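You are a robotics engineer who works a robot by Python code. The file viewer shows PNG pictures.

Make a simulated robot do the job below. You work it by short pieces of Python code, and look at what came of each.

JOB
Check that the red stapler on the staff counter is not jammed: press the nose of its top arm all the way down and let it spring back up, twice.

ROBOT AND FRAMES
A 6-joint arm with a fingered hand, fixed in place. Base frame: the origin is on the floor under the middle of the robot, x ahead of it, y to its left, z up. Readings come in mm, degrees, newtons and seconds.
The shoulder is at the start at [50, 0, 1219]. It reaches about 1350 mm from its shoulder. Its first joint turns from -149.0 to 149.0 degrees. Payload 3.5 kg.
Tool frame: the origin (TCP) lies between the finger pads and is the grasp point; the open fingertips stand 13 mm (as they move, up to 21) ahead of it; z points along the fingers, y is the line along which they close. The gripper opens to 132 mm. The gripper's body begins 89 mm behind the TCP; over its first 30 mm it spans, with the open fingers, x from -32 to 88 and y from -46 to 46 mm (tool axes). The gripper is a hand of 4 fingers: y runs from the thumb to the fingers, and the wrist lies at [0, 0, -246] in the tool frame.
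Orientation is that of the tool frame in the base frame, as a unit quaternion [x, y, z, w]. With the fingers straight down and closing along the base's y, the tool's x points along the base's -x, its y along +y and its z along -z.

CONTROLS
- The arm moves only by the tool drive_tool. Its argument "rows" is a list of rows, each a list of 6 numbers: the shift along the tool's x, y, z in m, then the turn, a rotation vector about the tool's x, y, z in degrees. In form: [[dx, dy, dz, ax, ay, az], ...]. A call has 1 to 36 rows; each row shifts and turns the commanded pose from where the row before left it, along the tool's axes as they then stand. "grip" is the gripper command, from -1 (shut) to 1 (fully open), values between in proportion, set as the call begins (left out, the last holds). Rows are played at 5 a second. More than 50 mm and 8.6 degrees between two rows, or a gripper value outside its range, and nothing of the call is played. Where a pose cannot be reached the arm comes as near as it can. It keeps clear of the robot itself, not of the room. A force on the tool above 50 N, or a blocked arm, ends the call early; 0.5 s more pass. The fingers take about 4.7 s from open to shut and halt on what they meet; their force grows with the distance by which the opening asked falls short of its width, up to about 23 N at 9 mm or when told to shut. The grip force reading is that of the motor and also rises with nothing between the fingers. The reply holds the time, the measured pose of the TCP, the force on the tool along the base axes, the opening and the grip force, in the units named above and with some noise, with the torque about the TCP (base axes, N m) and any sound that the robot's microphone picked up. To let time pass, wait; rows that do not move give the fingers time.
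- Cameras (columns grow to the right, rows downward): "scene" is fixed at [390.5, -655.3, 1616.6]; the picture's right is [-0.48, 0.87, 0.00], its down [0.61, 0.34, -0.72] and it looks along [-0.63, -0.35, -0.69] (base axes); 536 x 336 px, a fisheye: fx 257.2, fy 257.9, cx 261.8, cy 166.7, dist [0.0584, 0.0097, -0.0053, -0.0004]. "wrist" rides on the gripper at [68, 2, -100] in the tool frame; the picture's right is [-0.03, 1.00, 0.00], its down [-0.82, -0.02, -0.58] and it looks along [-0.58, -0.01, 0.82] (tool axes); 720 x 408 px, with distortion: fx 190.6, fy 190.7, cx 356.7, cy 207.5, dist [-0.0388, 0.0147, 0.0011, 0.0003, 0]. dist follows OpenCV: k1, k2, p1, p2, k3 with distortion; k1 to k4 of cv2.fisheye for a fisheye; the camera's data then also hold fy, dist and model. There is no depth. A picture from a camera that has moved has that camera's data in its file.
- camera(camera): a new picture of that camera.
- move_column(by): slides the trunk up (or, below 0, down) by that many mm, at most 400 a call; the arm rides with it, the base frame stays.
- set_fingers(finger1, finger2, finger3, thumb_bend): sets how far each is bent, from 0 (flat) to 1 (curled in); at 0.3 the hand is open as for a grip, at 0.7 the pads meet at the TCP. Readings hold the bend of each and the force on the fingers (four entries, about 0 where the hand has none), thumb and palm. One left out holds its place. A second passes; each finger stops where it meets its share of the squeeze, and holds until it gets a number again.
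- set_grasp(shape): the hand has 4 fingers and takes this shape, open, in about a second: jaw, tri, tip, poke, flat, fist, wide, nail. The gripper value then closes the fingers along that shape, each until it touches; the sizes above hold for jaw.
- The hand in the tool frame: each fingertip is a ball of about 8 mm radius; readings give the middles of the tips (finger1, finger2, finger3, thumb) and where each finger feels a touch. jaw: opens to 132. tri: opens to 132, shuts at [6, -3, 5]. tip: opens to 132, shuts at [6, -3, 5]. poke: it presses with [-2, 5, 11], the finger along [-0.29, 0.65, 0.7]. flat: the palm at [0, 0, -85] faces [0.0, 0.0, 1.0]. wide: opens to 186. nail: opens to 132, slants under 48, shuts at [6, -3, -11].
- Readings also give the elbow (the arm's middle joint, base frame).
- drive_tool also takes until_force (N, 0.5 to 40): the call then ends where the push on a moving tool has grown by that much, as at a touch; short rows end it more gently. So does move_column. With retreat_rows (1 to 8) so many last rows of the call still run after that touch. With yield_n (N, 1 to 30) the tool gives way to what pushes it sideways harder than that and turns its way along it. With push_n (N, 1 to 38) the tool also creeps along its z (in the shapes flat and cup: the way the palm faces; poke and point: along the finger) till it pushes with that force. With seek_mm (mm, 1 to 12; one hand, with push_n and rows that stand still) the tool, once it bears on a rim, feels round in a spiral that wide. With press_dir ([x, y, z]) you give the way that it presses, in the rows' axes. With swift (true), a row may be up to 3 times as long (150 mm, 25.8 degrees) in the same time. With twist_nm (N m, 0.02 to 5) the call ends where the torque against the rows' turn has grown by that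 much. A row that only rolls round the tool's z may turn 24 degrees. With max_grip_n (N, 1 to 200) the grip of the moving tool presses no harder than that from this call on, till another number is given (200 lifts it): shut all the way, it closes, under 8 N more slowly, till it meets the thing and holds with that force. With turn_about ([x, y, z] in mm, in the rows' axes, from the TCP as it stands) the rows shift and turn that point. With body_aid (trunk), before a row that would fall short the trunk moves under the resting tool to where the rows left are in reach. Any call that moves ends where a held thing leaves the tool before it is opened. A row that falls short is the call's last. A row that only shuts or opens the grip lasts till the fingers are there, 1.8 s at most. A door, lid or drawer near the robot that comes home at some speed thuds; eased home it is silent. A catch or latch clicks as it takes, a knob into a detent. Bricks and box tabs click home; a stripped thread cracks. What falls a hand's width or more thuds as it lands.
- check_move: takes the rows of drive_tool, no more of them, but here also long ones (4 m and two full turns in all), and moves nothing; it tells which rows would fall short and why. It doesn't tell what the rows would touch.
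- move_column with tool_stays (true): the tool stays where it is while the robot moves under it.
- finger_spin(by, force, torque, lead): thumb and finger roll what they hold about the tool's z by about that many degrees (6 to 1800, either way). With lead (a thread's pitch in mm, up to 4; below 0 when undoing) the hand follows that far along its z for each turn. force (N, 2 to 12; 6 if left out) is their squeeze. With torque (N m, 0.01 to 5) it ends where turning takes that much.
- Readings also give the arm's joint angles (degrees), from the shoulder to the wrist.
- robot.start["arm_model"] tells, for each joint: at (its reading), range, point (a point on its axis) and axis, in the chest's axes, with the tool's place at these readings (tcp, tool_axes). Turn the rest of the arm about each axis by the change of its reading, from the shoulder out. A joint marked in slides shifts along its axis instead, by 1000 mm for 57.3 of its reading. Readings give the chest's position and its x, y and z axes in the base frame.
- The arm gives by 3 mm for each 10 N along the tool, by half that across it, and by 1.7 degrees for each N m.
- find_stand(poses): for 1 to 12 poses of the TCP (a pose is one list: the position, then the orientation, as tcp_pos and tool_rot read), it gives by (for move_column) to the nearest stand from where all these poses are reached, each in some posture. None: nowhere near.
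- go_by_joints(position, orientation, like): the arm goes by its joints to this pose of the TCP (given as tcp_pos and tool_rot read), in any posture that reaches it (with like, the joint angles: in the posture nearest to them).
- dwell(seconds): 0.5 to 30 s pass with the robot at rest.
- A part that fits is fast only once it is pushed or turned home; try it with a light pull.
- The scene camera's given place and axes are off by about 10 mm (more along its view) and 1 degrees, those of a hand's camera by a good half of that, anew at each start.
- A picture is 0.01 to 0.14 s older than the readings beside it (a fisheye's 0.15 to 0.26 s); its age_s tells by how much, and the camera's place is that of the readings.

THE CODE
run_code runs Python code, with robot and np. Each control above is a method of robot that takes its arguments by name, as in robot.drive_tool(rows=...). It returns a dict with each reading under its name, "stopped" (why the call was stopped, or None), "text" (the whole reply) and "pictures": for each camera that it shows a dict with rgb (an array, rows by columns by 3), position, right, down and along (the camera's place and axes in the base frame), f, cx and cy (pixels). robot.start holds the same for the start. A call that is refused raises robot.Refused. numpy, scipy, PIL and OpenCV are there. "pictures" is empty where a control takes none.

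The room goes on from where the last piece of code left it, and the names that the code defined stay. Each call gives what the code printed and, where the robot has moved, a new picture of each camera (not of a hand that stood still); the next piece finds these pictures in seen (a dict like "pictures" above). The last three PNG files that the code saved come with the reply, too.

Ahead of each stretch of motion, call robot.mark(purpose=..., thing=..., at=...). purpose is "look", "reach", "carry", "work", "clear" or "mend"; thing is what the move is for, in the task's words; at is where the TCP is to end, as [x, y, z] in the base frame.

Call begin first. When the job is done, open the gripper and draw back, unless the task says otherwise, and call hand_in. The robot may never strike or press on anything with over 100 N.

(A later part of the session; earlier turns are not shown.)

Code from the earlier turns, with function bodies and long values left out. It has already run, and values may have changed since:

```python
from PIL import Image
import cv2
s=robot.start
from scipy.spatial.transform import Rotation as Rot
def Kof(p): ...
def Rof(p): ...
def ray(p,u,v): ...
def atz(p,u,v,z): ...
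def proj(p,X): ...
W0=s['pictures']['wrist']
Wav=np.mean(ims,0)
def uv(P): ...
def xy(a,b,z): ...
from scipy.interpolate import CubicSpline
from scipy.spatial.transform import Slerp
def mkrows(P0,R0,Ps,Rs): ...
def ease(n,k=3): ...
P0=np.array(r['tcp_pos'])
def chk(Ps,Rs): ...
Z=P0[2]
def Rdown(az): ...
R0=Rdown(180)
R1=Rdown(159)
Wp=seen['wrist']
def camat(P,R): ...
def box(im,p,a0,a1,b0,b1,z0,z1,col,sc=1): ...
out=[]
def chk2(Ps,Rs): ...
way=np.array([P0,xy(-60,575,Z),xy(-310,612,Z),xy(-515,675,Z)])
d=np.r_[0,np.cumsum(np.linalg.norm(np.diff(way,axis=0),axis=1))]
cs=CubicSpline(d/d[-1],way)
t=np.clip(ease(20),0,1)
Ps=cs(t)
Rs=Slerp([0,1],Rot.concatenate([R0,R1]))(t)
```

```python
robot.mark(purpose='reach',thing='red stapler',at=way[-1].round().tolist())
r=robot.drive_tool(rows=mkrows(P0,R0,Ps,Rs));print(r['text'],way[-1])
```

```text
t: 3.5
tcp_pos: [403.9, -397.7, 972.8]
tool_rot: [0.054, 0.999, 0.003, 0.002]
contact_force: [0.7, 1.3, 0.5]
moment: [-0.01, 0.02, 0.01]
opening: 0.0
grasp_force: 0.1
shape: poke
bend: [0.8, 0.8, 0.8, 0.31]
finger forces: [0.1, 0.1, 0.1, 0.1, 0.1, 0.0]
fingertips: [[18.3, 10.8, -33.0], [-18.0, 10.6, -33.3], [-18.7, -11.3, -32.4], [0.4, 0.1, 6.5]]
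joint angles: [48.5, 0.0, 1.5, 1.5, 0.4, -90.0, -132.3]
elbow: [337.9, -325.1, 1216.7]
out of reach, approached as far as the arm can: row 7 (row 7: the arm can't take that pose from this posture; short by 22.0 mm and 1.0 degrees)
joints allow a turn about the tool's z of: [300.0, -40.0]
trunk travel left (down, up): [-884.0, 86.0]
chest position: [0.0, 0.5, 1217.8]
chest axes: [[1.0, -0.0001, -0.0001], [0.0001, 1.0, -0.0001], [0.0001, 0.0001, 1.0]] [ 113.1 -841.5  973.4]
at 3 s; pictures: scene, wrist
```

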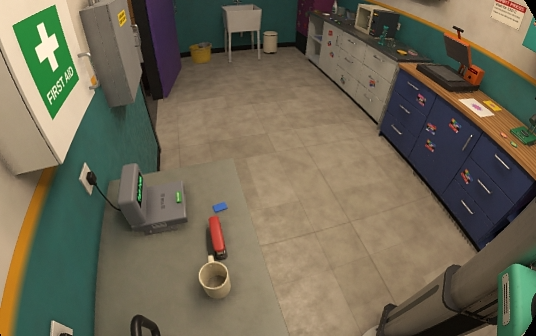

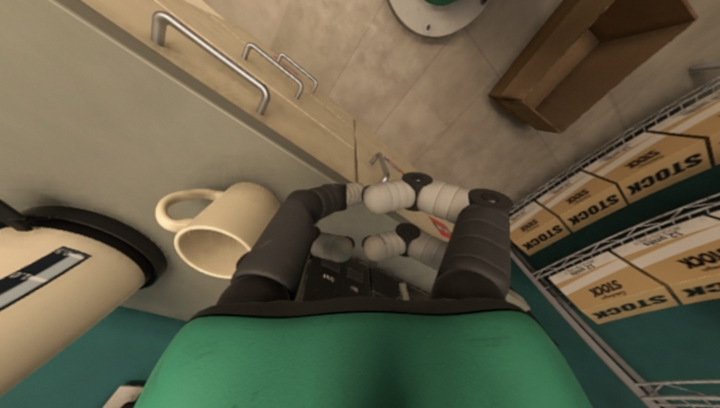

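```python
print(Ps[4:8])
P0=np.array(r['tcp_pos']);Rm=Rot.from_quat(r['tool_rot']);print(Rm.as_matrix().round(4).tolist())
W1=seen['wrist']
for q in ((165,265),(100,213),(40,205),(250,183),(275,192)): print(q,uv(atz(W1,*q,845)))
end=xy(-515,675,P0[2])
az0=np.degrees(np.arctan2(*Rm.apply([1,0,0])[[1,0]]));print(az0)
for name,Ra in(('meas',Rm),('ideal',Rdown(az0))):
  for dz in (0,-1,1):
    for n in (14,20,30):
        t=np.clip(ease(n,2),0,1);Pq=[P0+(end-P0)*u+[0,0,dz] for u in t];Rq=Slerp([0,1],Rot.concatenate([Rdown(az0),R1]))(t)
        print(name,dz,n,robot.check_move(rows=mkrows(P0,Ra,Pq,Rq))['text'].split('\n')[0][:140])
```

```text
[[ 451.3 -352.5  973.4]
 [ 421.1 -384.8  973.4]
 [ 391.3 -417.7  973.4]
 [ 362.3 -451.2  973.4]]
[[-0.9942, 0.1078, 0.0043], [0.1078, 0.9942, 0.0058], [-0.0037, 0.0062, -1.0]]
(165, 265) [-147.6  969.2  845. ]
(100, 213) [-241.1  883.5  845. ]
(40, 205) [-301.2  910.3  845. ]
(250, 183) [-76.6 696.1 845. ]
(275, 192) [-43.5 689.  845. ]
173.8112318214142
meas 0 14 would fall short: row 2, 10, 14 (row 2: the arm can't take that pose from this posture; short by 10.0 mm and 0.0 degrees; no clear posture r
meas 0 20 would fall short: row 2, 10, 14 (row 2: the arm can't take that pose from this posture; short by 10.0 mm and 0.0 degrees; no clear posture r
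meas 0 30 would fall short: row 4, 13, 25 (row 4: the arm can't take that pose from this posture; short by 19.0 mm and 1.0 degrees; no clear posture r
meas -1 14 would fall short: row 4, 11, 14 (row 4: the arm can't take that pose from this posture; short by 11.0 mm and 0.0 degrees; no clear posture r
meas -1 20 would fall short: row 7, 13, 16 (row 7: the arm can't take that pose from this posture; short by 21.0 mm and 1.0 degrees; no clear posture r
meas -1 30 would fall short: row 7, 14 (row 7: the arm can't take that pose from this posture; short by 10.0 mm and 0.0 degrees; no clear posture reach
meas 1 14 would fall short: row 1, 8, 14 (row 1: the arm can't take that pose from this posture; short by 7.0 mm and 0.0 degrees; no clear posture rea
meas 1 20 would fall short: row 1, 10, 14 (row 1: the arm can't take that pose from this posture; short by 6.0 mm and 0.0 degrees; no clear posture re
meas 1 30 would fall short: row 2, 12, 16 (row 2: the arm can't take that pose from this posture; short by 13.0 mm and 0.0 degrees; no clear posture r
ideal 0 14 would fall short: row 2, 14 (row 2: the arm can't take that pose from this posture; short by 10.0 mm and 0.0 degrees; no clear posture reach
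ideal 0 20 would fall short: row 4, 14 (row 4: the arm can't take that pose from this posture; short by 20.0 mm and 1.0 degrees; no clear posture reach
ideal 0 30 would fall short: row 4, 14 (row 4: the arm can't take that pose from this posture; short by 19.0 mm and 1.0 degrees; no clear posture reach
ideal -1 14 would fall short: row 12 (row 12: the arm can't take that pose from this posture; short by 22.0 mm and 1.0 degrees; no clear posture reaches
ideal -1 20 would fall short: row 12, 16 (row 12: the arm can't take that pose from this posture; short by 20.0 mm and 1.0 degrees; no clear posture rea
ideal -1 30 would fall short: row 12 (row 12: the arm can't take that pose from this posture; short by 19.0 mm and 1.0 degrees; no clear posture reaches
ideal 1 14 would fall short: row 1, 13 (row 1: the arm can't take that pose from this posture; short by 7.0 mm and 0.0 degrees; no clear posture reache
ideal 1 20 would fall short: row 2, 14 (row 2: the arm can't take that pose from this posture; short by 20.0 mm and 1.0 degrees; no clear posture reach
ideal 1 30 would fall short: row 2, 14 (row 2: the arm can't take that pose from this posture; short by 13.0 mm and 0.0 degrees; no clear posture reach
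at 3 s; pictures: scene, wrist
```

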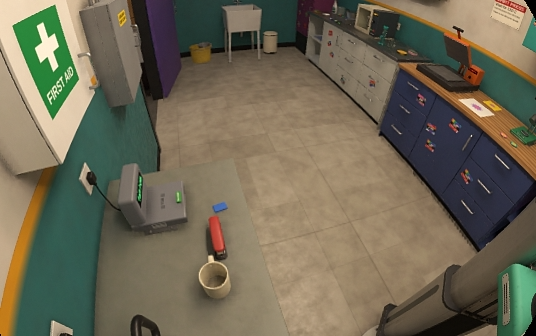

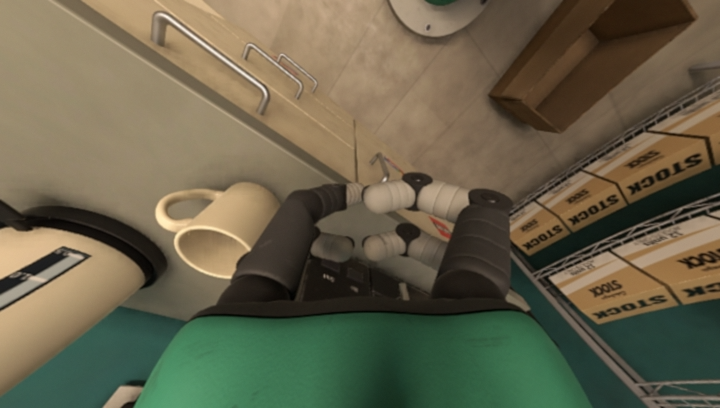

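```python
import re
n=15;t=np.clip(ease(n,2),0,1)
cs=CubicSpline([0,.5,1],np.array([P0,xy(-260,607,P0[2]),end]))
Rq=Slerp([0,1],Rot.concatenate([Rdown(az0),R1]))(t)
def rowsfor(dz,dz2): return mkrows(P0,Rdown(az0),[cs(u)+[0,0,dz+(dz2-dz)*u] for u in t],Rq)
def short(rows):
    tx=robot.check_move(rows=rows)['text'].split('\n')[0]
    return 'OK' if tx.startswith('every') else re.search(r'row ([\d, ]+)',tx).group(1).strip().replace(' ','')
for dz in (-2,-1.5,-1,-.5,0):
    print(dz,[(d2,short(rowsfor(dz,d2))) for d2 in (-5,-4,-3,-2.5,-2,-1.5,-1)])
```

```text
-2 [(-5, 'OK'), (-4, 'OK'), (-3, '14'), (-2.5, '13'), (-2, '13'), (-1.5, '13'), (-1, '12')]
-1.5 [(-5, 'OK'), (-4, 'OK'), (-3, '14'), (-2.5, '14'), (-2, '13'), (-1.5, '13'), (-1, '13')]
-1 [(-5, 'OK'), (-4, 'OK'), (-3, 'OK'), (-2.5, '13'), (-2, '13'), (-1.5, '12'), (-1, '12')]
-0.5 [(-5, 'OK'), (-4, 'OK'), (-3, '14'), (-2.5, '14'), (-2, '13'), (-1.5, '13'), (-1, '8,14')]
0 [(-5, 'OK'), (-4, 'OK'), (-3, '14'), (-2.5, '14'), (-2, '14'), (-1.5, '12'), (-1, '12')]
at 3 s; pictures: scene, wrist
```

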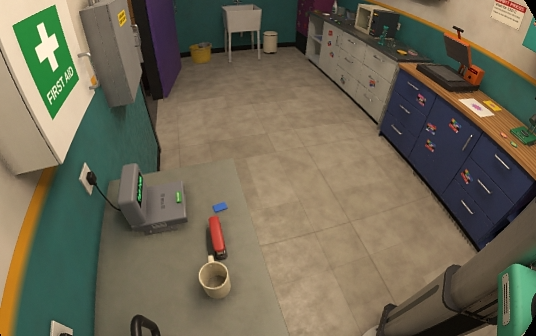

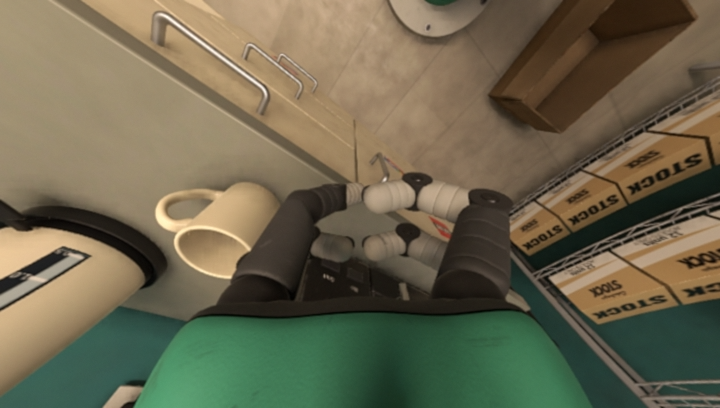

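```python
for dz in (-5,-4,-3,-2,-1,0):
    print(dz,[(d2,short(rowsfor(dz,d2))) for d2 in (-12,-10,-8,-7,-6,-5,-4)])
# level check: how the commanded frame is tilted
for d_ in ([1.5,0,0],[-1.5,0,0],[0,1.5,0],[0,-1.5,0]):
    print(d_,robot.check_move(rows=[d_+[0,0,0]])['fingertips at the last pose, as now bent (base frame)'][3])
```

```text
-5 [(-12, '1,9'), (-10, '1'), (-8, '1'), (-7, '1'), (-6, '1,14'), (-5, '1,13'), (-4, '1,11,14')]
-4 [(-12, '1,6'), (-10, '1,9'), (-8, '1'), (-7, '1'), (-6, '1'), (-5, '5,14'), (-4, '5,13')]
-3 [(-12, '5,11'), (-10, '5'), (-8, '5'), (-7, '5'), (-6, 'OK'), (-5, 'OK'), (-4, 'OK')]
-2 [(-12, '5,11'), (-10, '5'), (-8, '5'), (-7, '9'), (-6, 'OK'), (-5, 'OK'), (-4, 'OK')]
-1 [(-12, '5,11'), (-10, '6'), (-8, '9'), (-7, '9'), (-6, 'OK'), (-5, 'OK'), (-4, 'OK')]
0 [(-12, '6,11'), (-10, '7'), (-8, '11'), (-7, 'OK'), (-6, 'OK'), (-5, 'OK'), (-4, 'OK')]
[1.5, 0, 0] [-1085.0, -239.0, 970.0]
[-1.5, 0, 0] [1897.0, -563.0, 970.0]
[0, 1.5, 0] [568.0, 1090.0, 970.0]
[0, -1.5, 0] [244.0, -1893.0, 970.0]
at 3 s; pictures: scene, wrist
```

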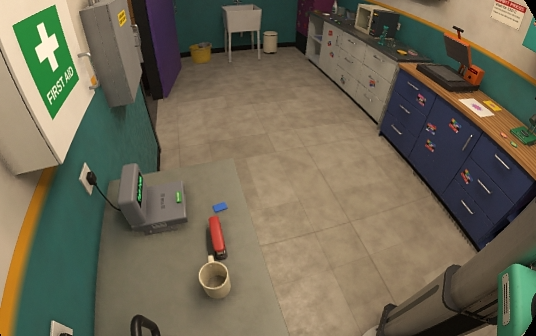

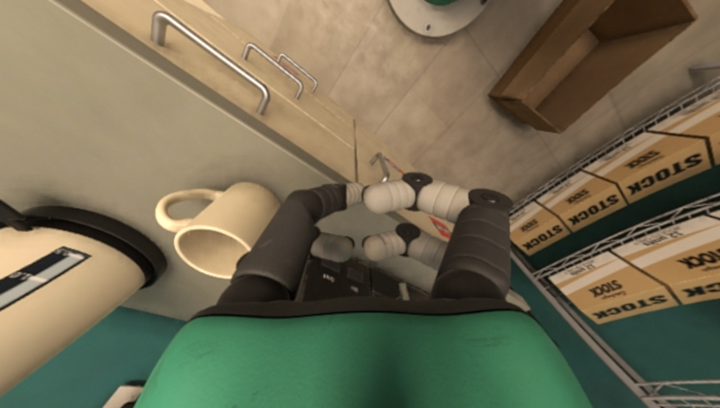

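```python
robot.mark(purpose='reach',thing='red stapler',at=(end+[0,0,-3]).round().tolist())
r=robot.drive_tool(rows=rowsfor(-1.3,-5));print(r['text'],end)
```

```text
t: 4.9
tcp_pos: [313.1, -515.7, 972.4]
tool_rot: [0.086, 0.996, 0.002, -0.001]
contact_force: [0.1, 0.3, -0.4]
moment: [0.03, -0.02, 0.0]
opening: 0.0
grasp_force: 0.0
shape: poke
bend: [0.8, 0.8, 0.8, 0.31]
finger forces: [0.0, 0.0, 0.0, 0.1, 0.0, 0.1]
fingertips: [[18.3, 10.8, -33.0], [-18.0, 10.6, -33.3], [-18.7, -11.3, -32.4], [0.4, 0.1, 6.5]]
joint angles: [62.9, 0.0, 2.9, 2.9, 0.0, -90.2, -143.1]
elbow: [268.1, -428.1, 1220.3]
out of reach, approached as far as the arm can: row 5 (row 5: the arm can't take that pose from this posture; short by 21.0 mm and 1.0 degrees)
joints allow a turn about the tool's z of: [310.0, -30.0]
trunk travel left (down, up): [-884.0, 86.0]
chest position: [-0.1, 0.2, 1217.8]
chest axes: [[1.0, -0.0001, 0.0], [0.0001, 1.0, 0.0001], [0.0, -0.0001, 1.0]] [ 113.1 -841.5  972.8]
at 5 s; pictures: scene, wrist
```

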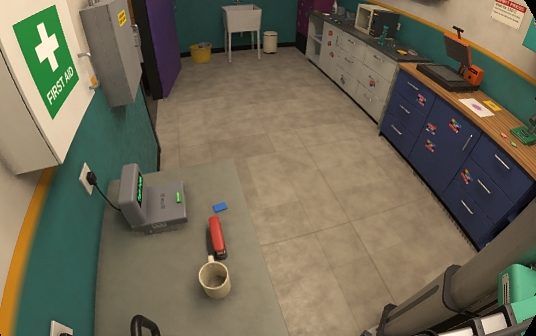

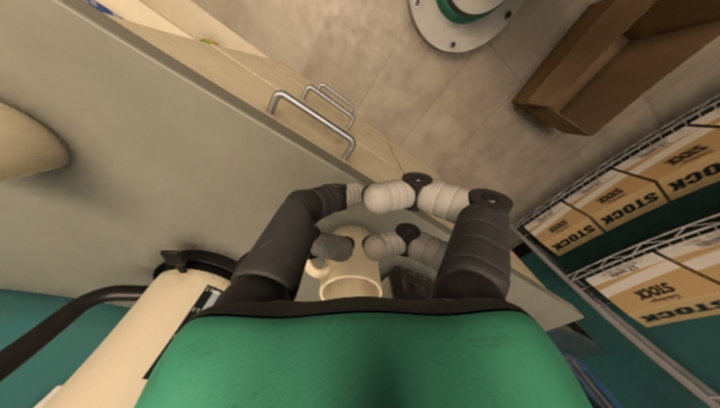

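```python
W2=seen['wrist']
for q in ((70,158),(55,135),(55,170),(30,117)): print(q,uv(atz(W2,*q,845)))
for z in (835,845,855):
    print(z,[uv(atz(W2,*q,z)) for q in ((42,0),(345,170))],[uv(atz(W1,*q,z)) for q in ((52,0),(320,180))])
P0=np.array(r['tcp_pos']);Rm=Rot.from_quat(r['tool_rot']);az0=np.degrees(np.arctan2(*Rm.apply([1,0,0])[[1,0]]))
for z in np.arange(966,978,1.):
    print(z,robot.find_stand(poses=[[end[0],end[1],z]+list(R1.as_quat())])['text'])
print(robot.check_move(rows=[[0]*6])['text'])
```

```text
(70, 158) [-424.8  795.3  845. ]
(55, 135) [-431.8  768.2  845. ]
(55, 170) [-441.3  825.6  845. ]
(30, 117) [-445.7  756.8  845. ]
835 [array([-421.1,  637.4,  835. ]), array([-132.3,  626.5,  835. ])] [array([-265.3,  630.9,  835. ]), array([ -1.5, 640.7, 835. ])]
845 [array([-410.9,  632.9,  845. ]), array([-134.3,  622.4,  845. ])] [array([-255.6,  626. ,  845. ]), array([ -3. , 635.3, 845. ])]
855 [array([-400.6,  628.4,  855. ]), array([-136.2,  618.4,  855. ])] [array([-245.9,  621. ,  855. ]), array([ -4.4, 629.9, 855. ])]
966.0 by: None
967.0 by: None
968.0 by: None
969.0 by: None
970.0 by: None
971.0 by: None
972.0 by: 0.0
973.0 by: 0.0
974.0 by: 0.0
975.0 by: None
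976.0 by: None
977.0 by: None
every row is in reach
fingertips at the last pose, as now bent (base frame): [[302.0, -502.0, 1004.0], [337.0, -508.0, 1004.0], [333.0, -530.0, 1004.0], [318.0, -516.0, 965.0]]
at 5 s; pictures: scene, wrist
```

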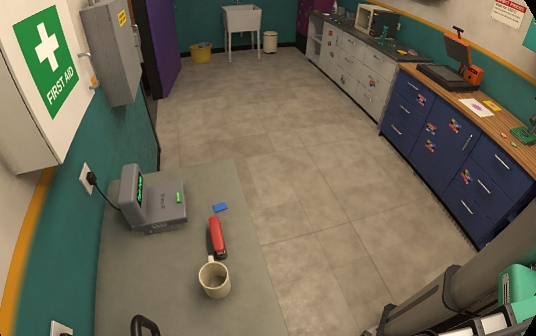

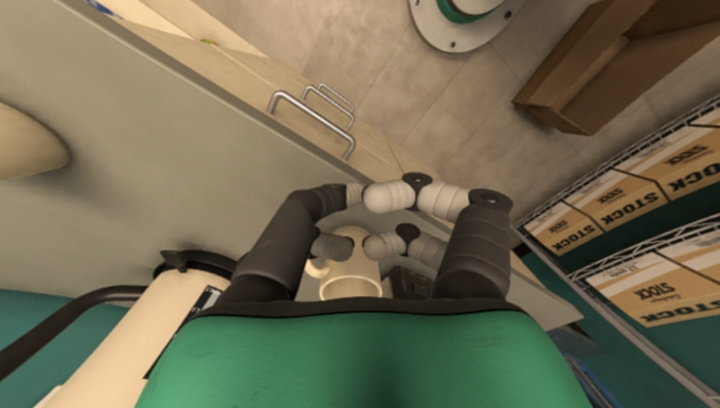

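```python
end=xy(-515,675,973)
robot.mark(purpose='reach',thing='red stapler',at=end.round().tolist())
try:
    r=robot.go_by_joints(position=end.tolist(),orientation=R1.as_quat().tolist(),like=[85.7,0,10.4,10.4,0,-90,-154.7]);print(r['text'])
except robot.Refused as e: print('refused',e)
```

```text
t: 7.0
tcp_pos: [112.3, -841.1, 972.2]
tool_rot: [0.184, 0.983, 0.0, 0.001]
contact_force: [-0.2, -0.2, -0.1]
moment: [0.0, -0.03, 0.0]
opening: 0.0
grasp_force: 0.1
shape: poke
bend: [0.8, 0.8, 0.8, 0.31]
finger forces: [0.1, 0.0, 0.0, 0.0, 0.1, 0.1]
fingertips: [[18.3, 10.8, -33.0], [-18.0, 10.6, -33.3], [-18.7, -11.3, -32.4], [0.4, 0.1, 6.5]]
joint angles: [85.7, 0.0, 10.4, 10.4, 0.2, -90.0, -154.7]
elbow: [104.4, -739.9, 1220.5]
trunk travel left (down, up): [-884.0, 86.0]
chest position: [0.0, 0.3, 1217.8]
chest axes: [[1.0, -0.0001, -0.0001], [0.0001, 1.0, 0.0], [0.0001, 0.0, 1.0]]
at 7 s; pictures: scene, wrist
```

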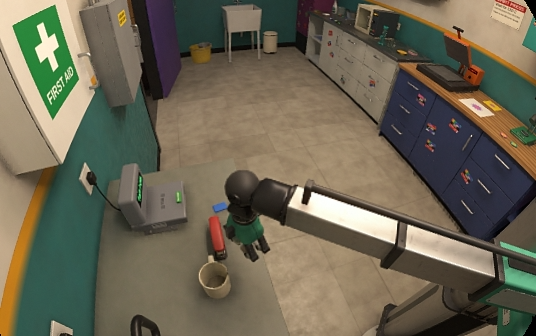

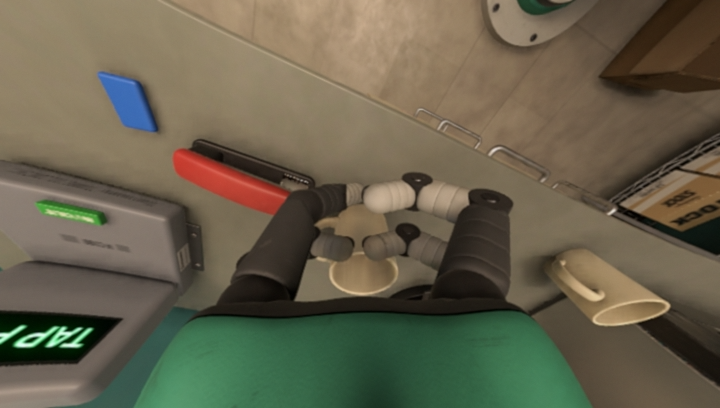

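```python
def avg(cam,n=4):
    ps=[robot.camera(camera=cam)['pictures'][cam] for i in range(n)]
    q=dict(ps[-1]);q['rgb']=np.mean([p['rgb'] for p in ps],0).astype(np.uint8)
    for k in('position','right','down','along'): q[k]=np.mean([p[k] for p in ps],0)
    return q
def crop(p,u0,v0,u1,v1,sc,fn,g=0.7,pts=()):
    im=(255*(p['rgb'][v0:v1,u0:u1]/255)**g).astype(np.uint8)
    im=np.array(Image.fromarray(im).resize(((u1-u0)*sc,(v1-v0)*sc),Image.LANCZOS))
    for u in range((u0+9)//10*10,u1,10):
        x=int((u-u0+.5)*sc);cv2.line(im,(x,0),(x,8),(255,255,0));cv2.putText(im,str(u),(x-12,20),0,.4,(255,255,0))
    for v in range((v0+9)//10*10,v1,10):
        y=int((v-v0+.5)*sc);cv2.line(im,(0,y),(8,y),(255,255,0));cv2.putText(im,str(v),(10,y+4),0,.4,(255,255,0))
    for X in pts:
        u,v=proj(p,X)[0];cv2.circle(im,(int((u-u0+.5)*sc),int((v-v0+.5)*sc)),3,(0,255,255),-1)
    Image.fromarray(im).save(fn)
def tipw(r): return np.array(r['tcp_pos'])+Rot.from_quat(r['tool_rot']).apply(r['fingertips'])
W3=avg('wrist');S3=avg('scene');r3=r
crop(W3,160,120,390,230,7,'a.png',pts=tipw(r))
crop(S3,195,195,285,275,13,'b.png',pts=tipw(r))
crop(W3,85,60,175,145,10,'c.png')
```

```text
at 7 s; pictures: a.png, b.png, c.png
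```

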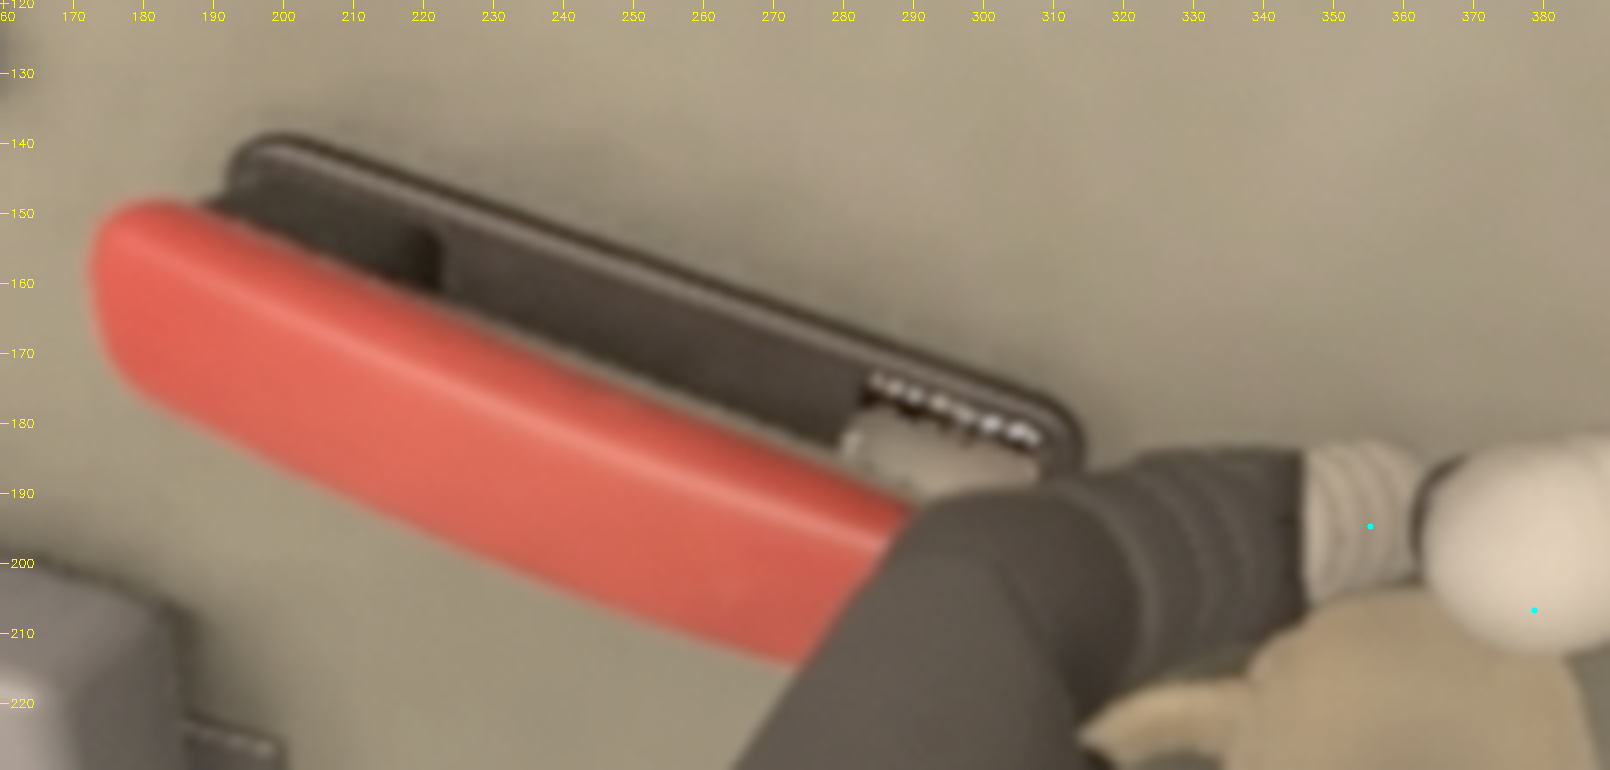

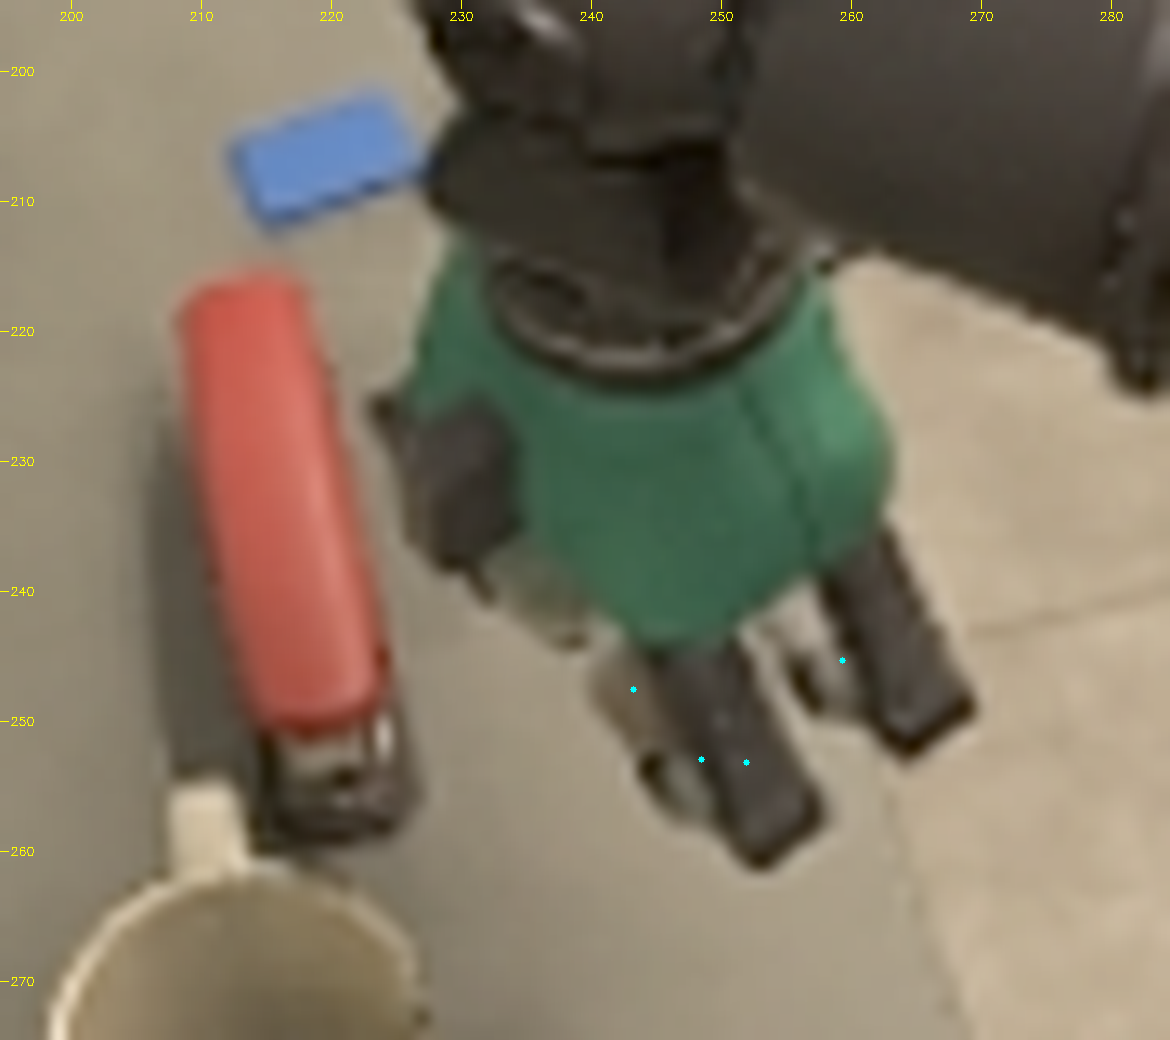

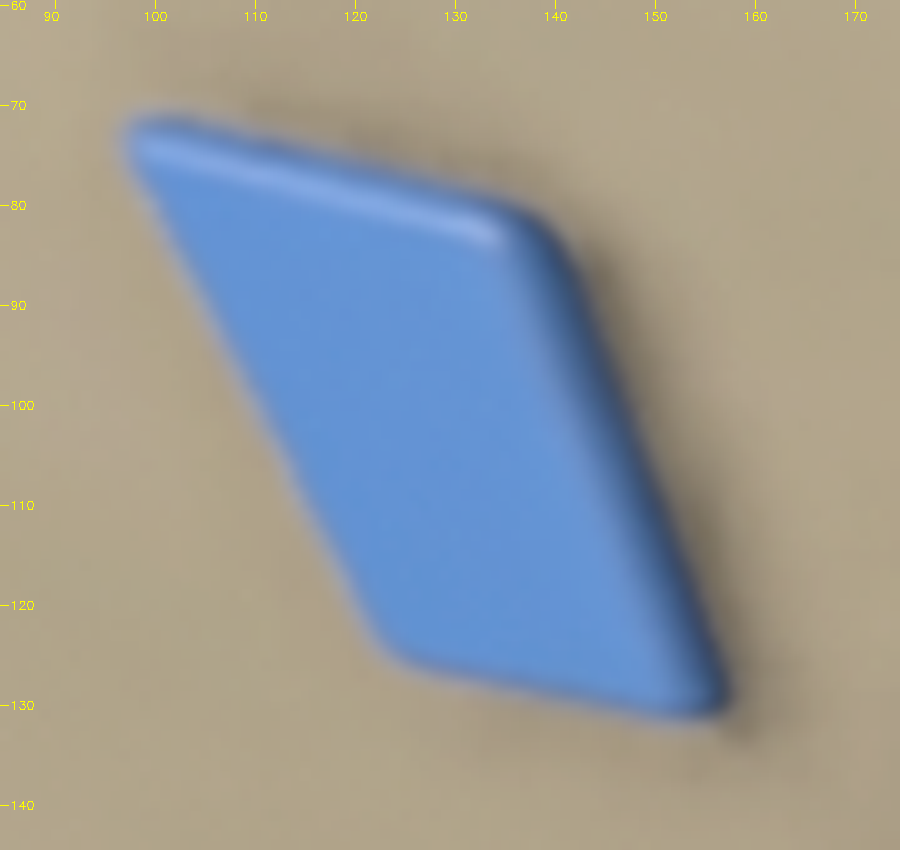

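```python
def tri(*obs):
    A=np.zeros((3,3));b=np.zeros(3);L=[]
    for p,u,v in obs:
        d=ray(p,u,v);M=np.eye(3)-np.outer(d,d);A+=M;b+=M@p['position'];L.append((M,p['position']))
    X=np.linalg.solve(A,b);return X,[round(float(np.linalg.norm(M@(X-o))),1) for M,o in L]
for w,sn in(((96,72),(223.8,201.3)),((136,82),(227.3,207.5)),((153,131),(215,211.5)),((123.5,125.5),(212,205.3))):
    X,e=tri((W3,*w),(S3,*sn));print('blue',uv(X),e)
def atb(p,u,v,b):
    d=uv(ray(p,u,v));o=uv(p['position']);return o+d*(b-o[1])/d[1]
print('cam',uv(W3['position']))
for zc in (840,850):
    E=[uv(atz(W3,*q,zc)) for q in((203,138.7),(250,155),(305,174.5))];print('base edge',E)
    print('ends',uv(atz(W3,191.5,146,zc+8)),uv(atz(W3,314.7,184,zc+3)))
    b0=E[1][1]
    print('red lower',[atb(W3,*q,b0+2) for q in((188,148.7),(220,162),(250,174.5),(290,192))])
    print('red far top',[atb(W3,*q,b0+30) for q in((180,176.5),(210,191.5),(240,204),(272,214.3))])
    print('block',[atb(W3,*q,b0+6) for q in((222,153),(222,161))])
    print('counter edge',[uv(atz(W3,*q,zc)) for q in((160,0),(415,119),(612,217))])
```

```text
blue [-814.1  715.4  826.4] [15.3, 15.3]
blue [-770.5  706.6  837.6] [16.0, 16.0]
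blue [-756.2  753.4  847.5] [16.1, 16.1]
blue [-792.3  761.7  841.6] [16.5, 16.5]
cam [-539.7  613.1 1071.9]
base edge [array([-686.9,  741.8,  840. ]), array([-631.8,  741.5,  840. ]), array([-560.6,  741.8,  840. ])]
ends [-695.2  751.9  848. ] [-544.7  749.   843. ]
red lower [array([-684.4,  743.5,  869.1]), array([-648.8,  743.5,  874. ]), array([-614.4,  743.5,  878.7]), array([-567. ,  743.5,  886.8])]
red far top [array([-684.7,  771.5,  884.4]), array([-648.4,  771.5,  893.7]), array([-614.1,  771.5,  899.1]), array([-578.4,  771.5,  900.1])]
block [array([-661. ,  747.5,  847.7]), array([-651.8,  747.5,  864.6])]
counter edge [array([-712.7,  629.4,  840. ]), array([-462.2,  626.5,  840. ]), array([-95.6, 627.6, 840. ])]
base edge [array([-680.6,  736.2,  850. ]), array([-627.8,  736. ,  850. ]), array([-559.7,  736.2,  850. ])]
ends [-688.2  745.7  858. ] [-544.5  743.1  853. ]
red lower [array([-678.2,  738. ,  877.7]), array([-644.2,  738. ,  882.4]), array([-611.3,  738. ,  886.9]), array([-565.8,  738. ,  894.6])]
red far top [array([-679.6,  766. ,  891. ]), array([-644.6,  766. ,  900. ]), array([-611.5,  766. ,  905.1]), array([-577.1,  766. ,  906.1])]
block [array([-656. ,  742. ,  856.9]), array([-647.2,  742. ,  873.1])]
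counter edge [array([-705.3,  628.7,  850. ]), array([-465.5,  625.9,  850. ]), array([-114.7,  627. ,  850. ])]
at 7 s; pictures: none, as the robot has not moved
```

```python
W0a=dict(W0);W0a['rgb']=Wav.astype(np.uint8)
crop(W0a,220,145,300,245,10,'a.png',pts=tipw(s))
crop(W0a,425,145,505,245,10,'b.png',pts=tipw(s))
A=np.hstack([np.array(Image.open(f)) for f in('a.png','b.png')]);Image.fromarray(A).save('a.png')
crop(W3,290,160,460,300,8,'b.png',pts=tipw(r3))
crop(W1,290,160,460,280,8,'c.png')
print(proj(W0,tipw(s)),proj(W3,tipw(r3)))
```

```text
[[478.8 173.2]
 [461.1 219.9]
 [252.4 224. ]
 [232.  179. ]] [[378.7 206.8]
 [375.3 262.2]
 [335.  262.3]
 [355.3 194.7]]
at 7 s; pictures: a.png, b.png, c.png
```

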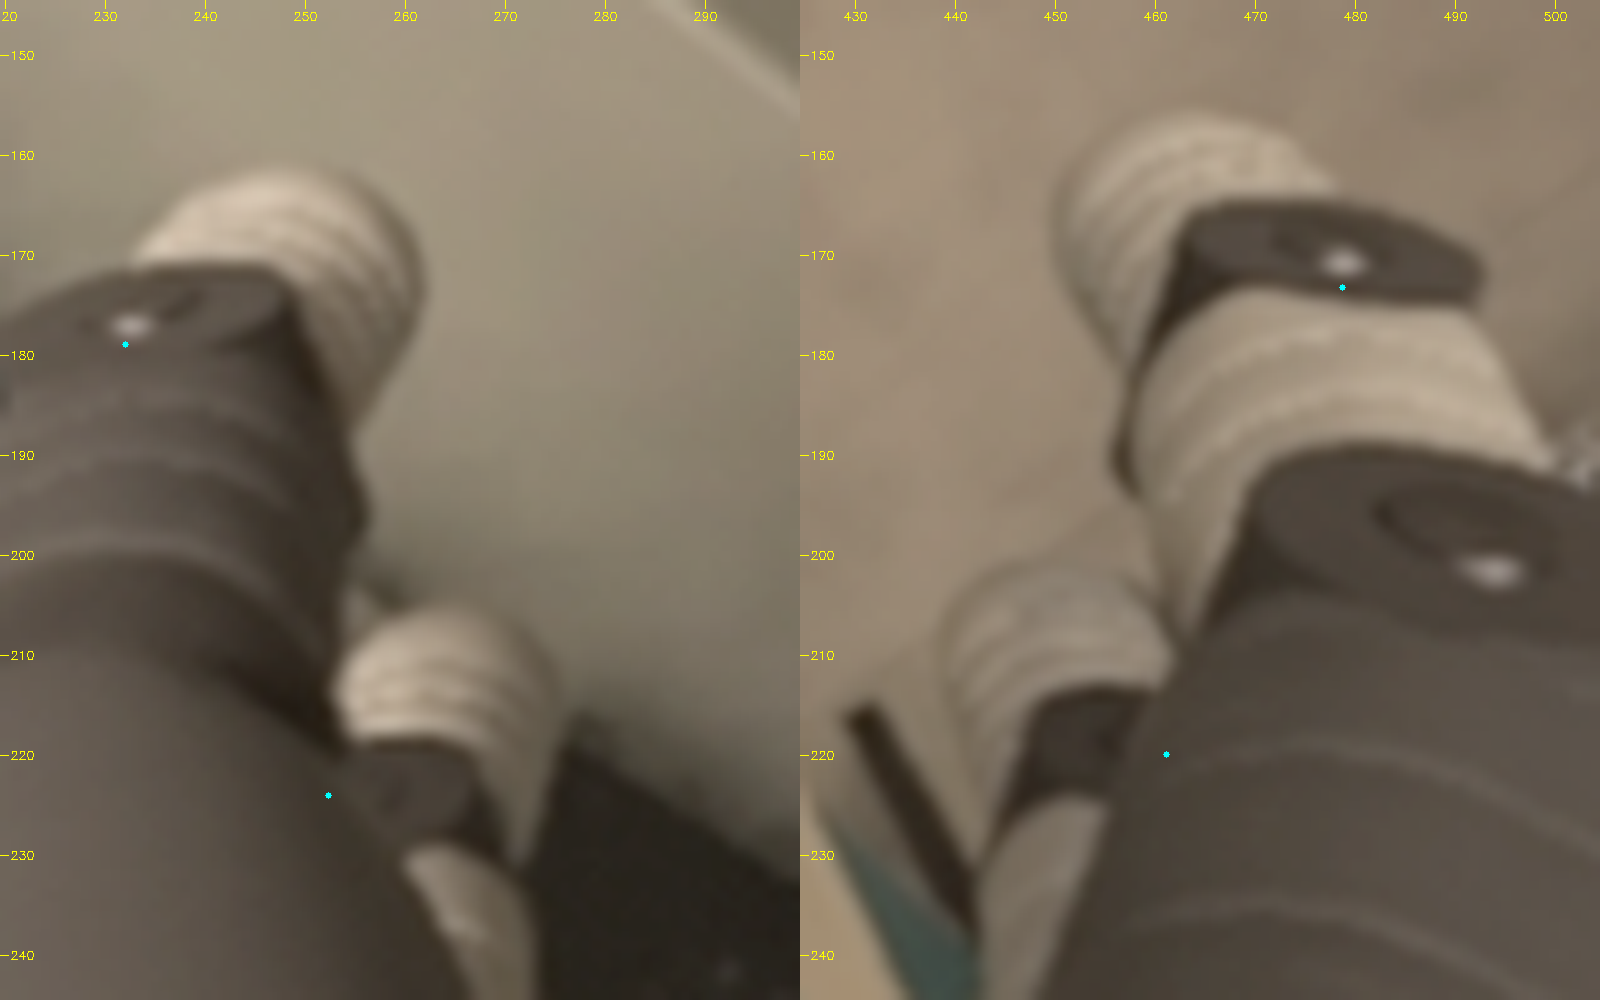

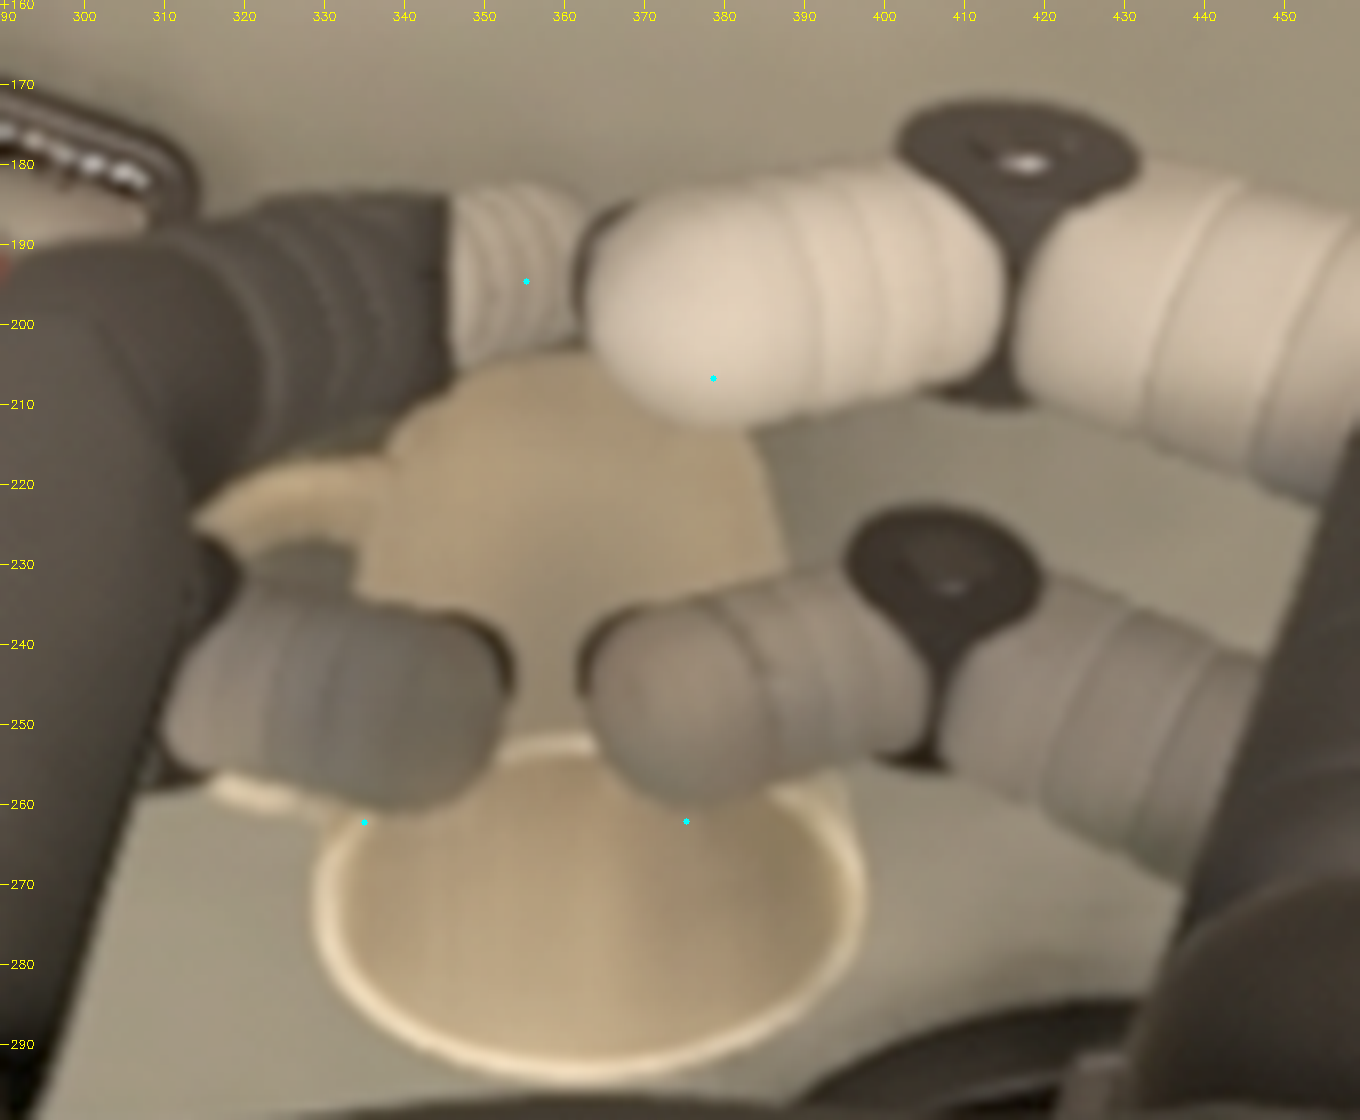

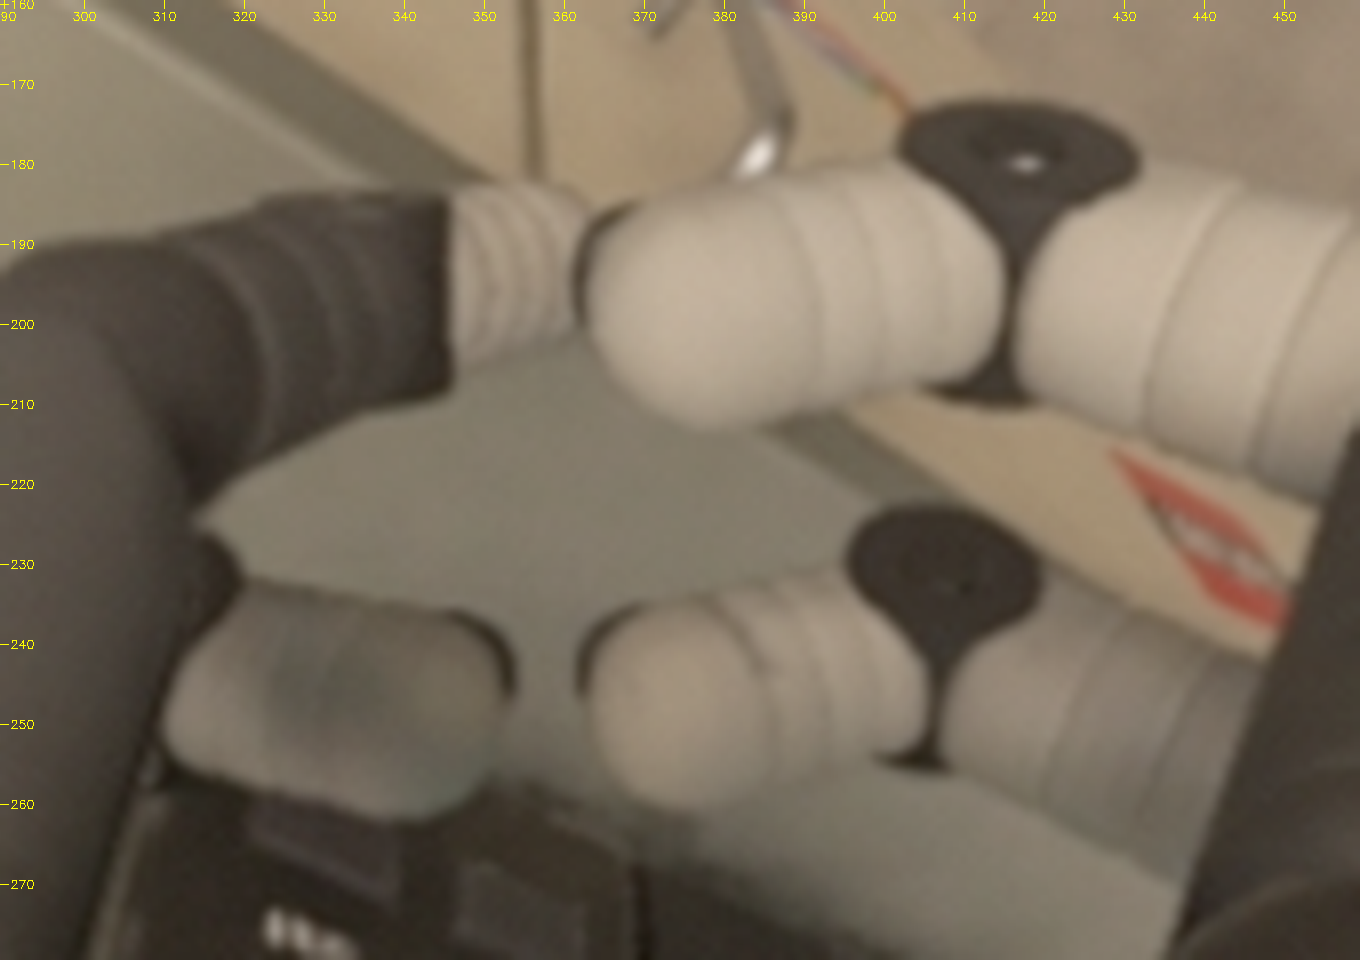

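```python
from scipy.optimize import least_squares
def corr(p,x):
    q=dict(p);R=Rof(p);R2=R@Rot.from_rotvec(x[3:6],degrees=True).as_matrix()
    q['position']=p['position']+R@x[:3];q['right'],q['down'],q['along']=R2.T;return q
o0=np.array([(463.5,168),(450,210.5),(264.5,215.5),(248.5,174.5)]);o3=np.array([(378.5,198),(375.5,247.5),(340,248.5),(355,193.5)])
def tipres(x): return np.r_[(proj(corr(W0,x),tipw(s))-o0).ravel(),(proj(corr(W3,x),tipw(r3))-o3).ravel()]
sol=least_squares(lambda x:np.r_[tipres(x)/1.0,x[:3]/[6,6,12],x[3:]/0.7],np.zeros(6));xw=sol.x
np.set_printoptions(precision=2);print(xw,tipres(xw),np.sqrt(np.diag(np.linalg.inv(sol.jac.T@sol.jac))));np.set_printoptions(precision=1)
C=[corr(w,xw) for w in(W0,W1,W2,W3)]
for zc in (840,850,860):
    print(zc,'base edge',[uv(atz(C[3],*q,zc)) for q in((203,138.7),(305,174.5))],'ends',uv(atz(C[3],191.5,146,zc+8)),uv(atz(C[3],314.7,184,zc+3)))
    print('  edge',[uv(atz(C[3],*q,zc))[:2] for q in((160,0),(415,119),(612,217))],[uv(atz(C[0],*q,zc))[:2] for q in((105,0),(280,140),(400,240))])
for i,w in enumerate((W1,W2,W3)): crop(w,0,0,720,330,2,'abc'[i]+'.png')
```

```text
[ -2.47   4.06 -16.44  -0.32   0.62   0.43] [ 0.59  1.89  0.34  1.1  -0.33  1.36 -0.41  1.65 -0.89 -0.22 -0.58 -0.59
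  0.12 -0.98  1.57 -3.87] [0.9  1.14 0.63 0.5  0.35 0.25]
840 base edge [array([-696.7,  744.6,  840. ]), array([-563.1,  745.6,  840. ])] ends [-705.8  755.5  848. ] [-546.2  753.5  843. ]
  edge [array([-723.7,  625.6]), array([-457.7,  622.7]), array([-53.1, 624.2])] [array([-20.5, 630.5]), array([152.4, 632.3]), array([405.3, 641.1])]
850 base edge [array([-690.5,  739.1,  850. ]), array([-562.3,  740. ,  850. ])] ends [-699.   749.3  858. ] [-546.1  747.6  853. ]
  edge [array([-716.5,  624.9]), array([-461.2,  622.1]), array([-72.9, 623.5])] [array([-12.6, 625.9]), array([153.2, 627.6]), array([395.8, 636. ])]
860 base edge [array([-684.4,  733.6,  860. ]), array([-561.6,  734.5,  860. ])] ends [-692.3  743.2  868. ] [-546.   741.7  863. ]
  edge [array([-709.2,  624.2]), array([-464.7,  621.5]), array([-92.8, 622.9])] [array([ -4.8, 621.3]), array([154. , 622.9]), array([386.4, 631. ])]
at 7 s; pictures: a.png, b.png, c.png
```

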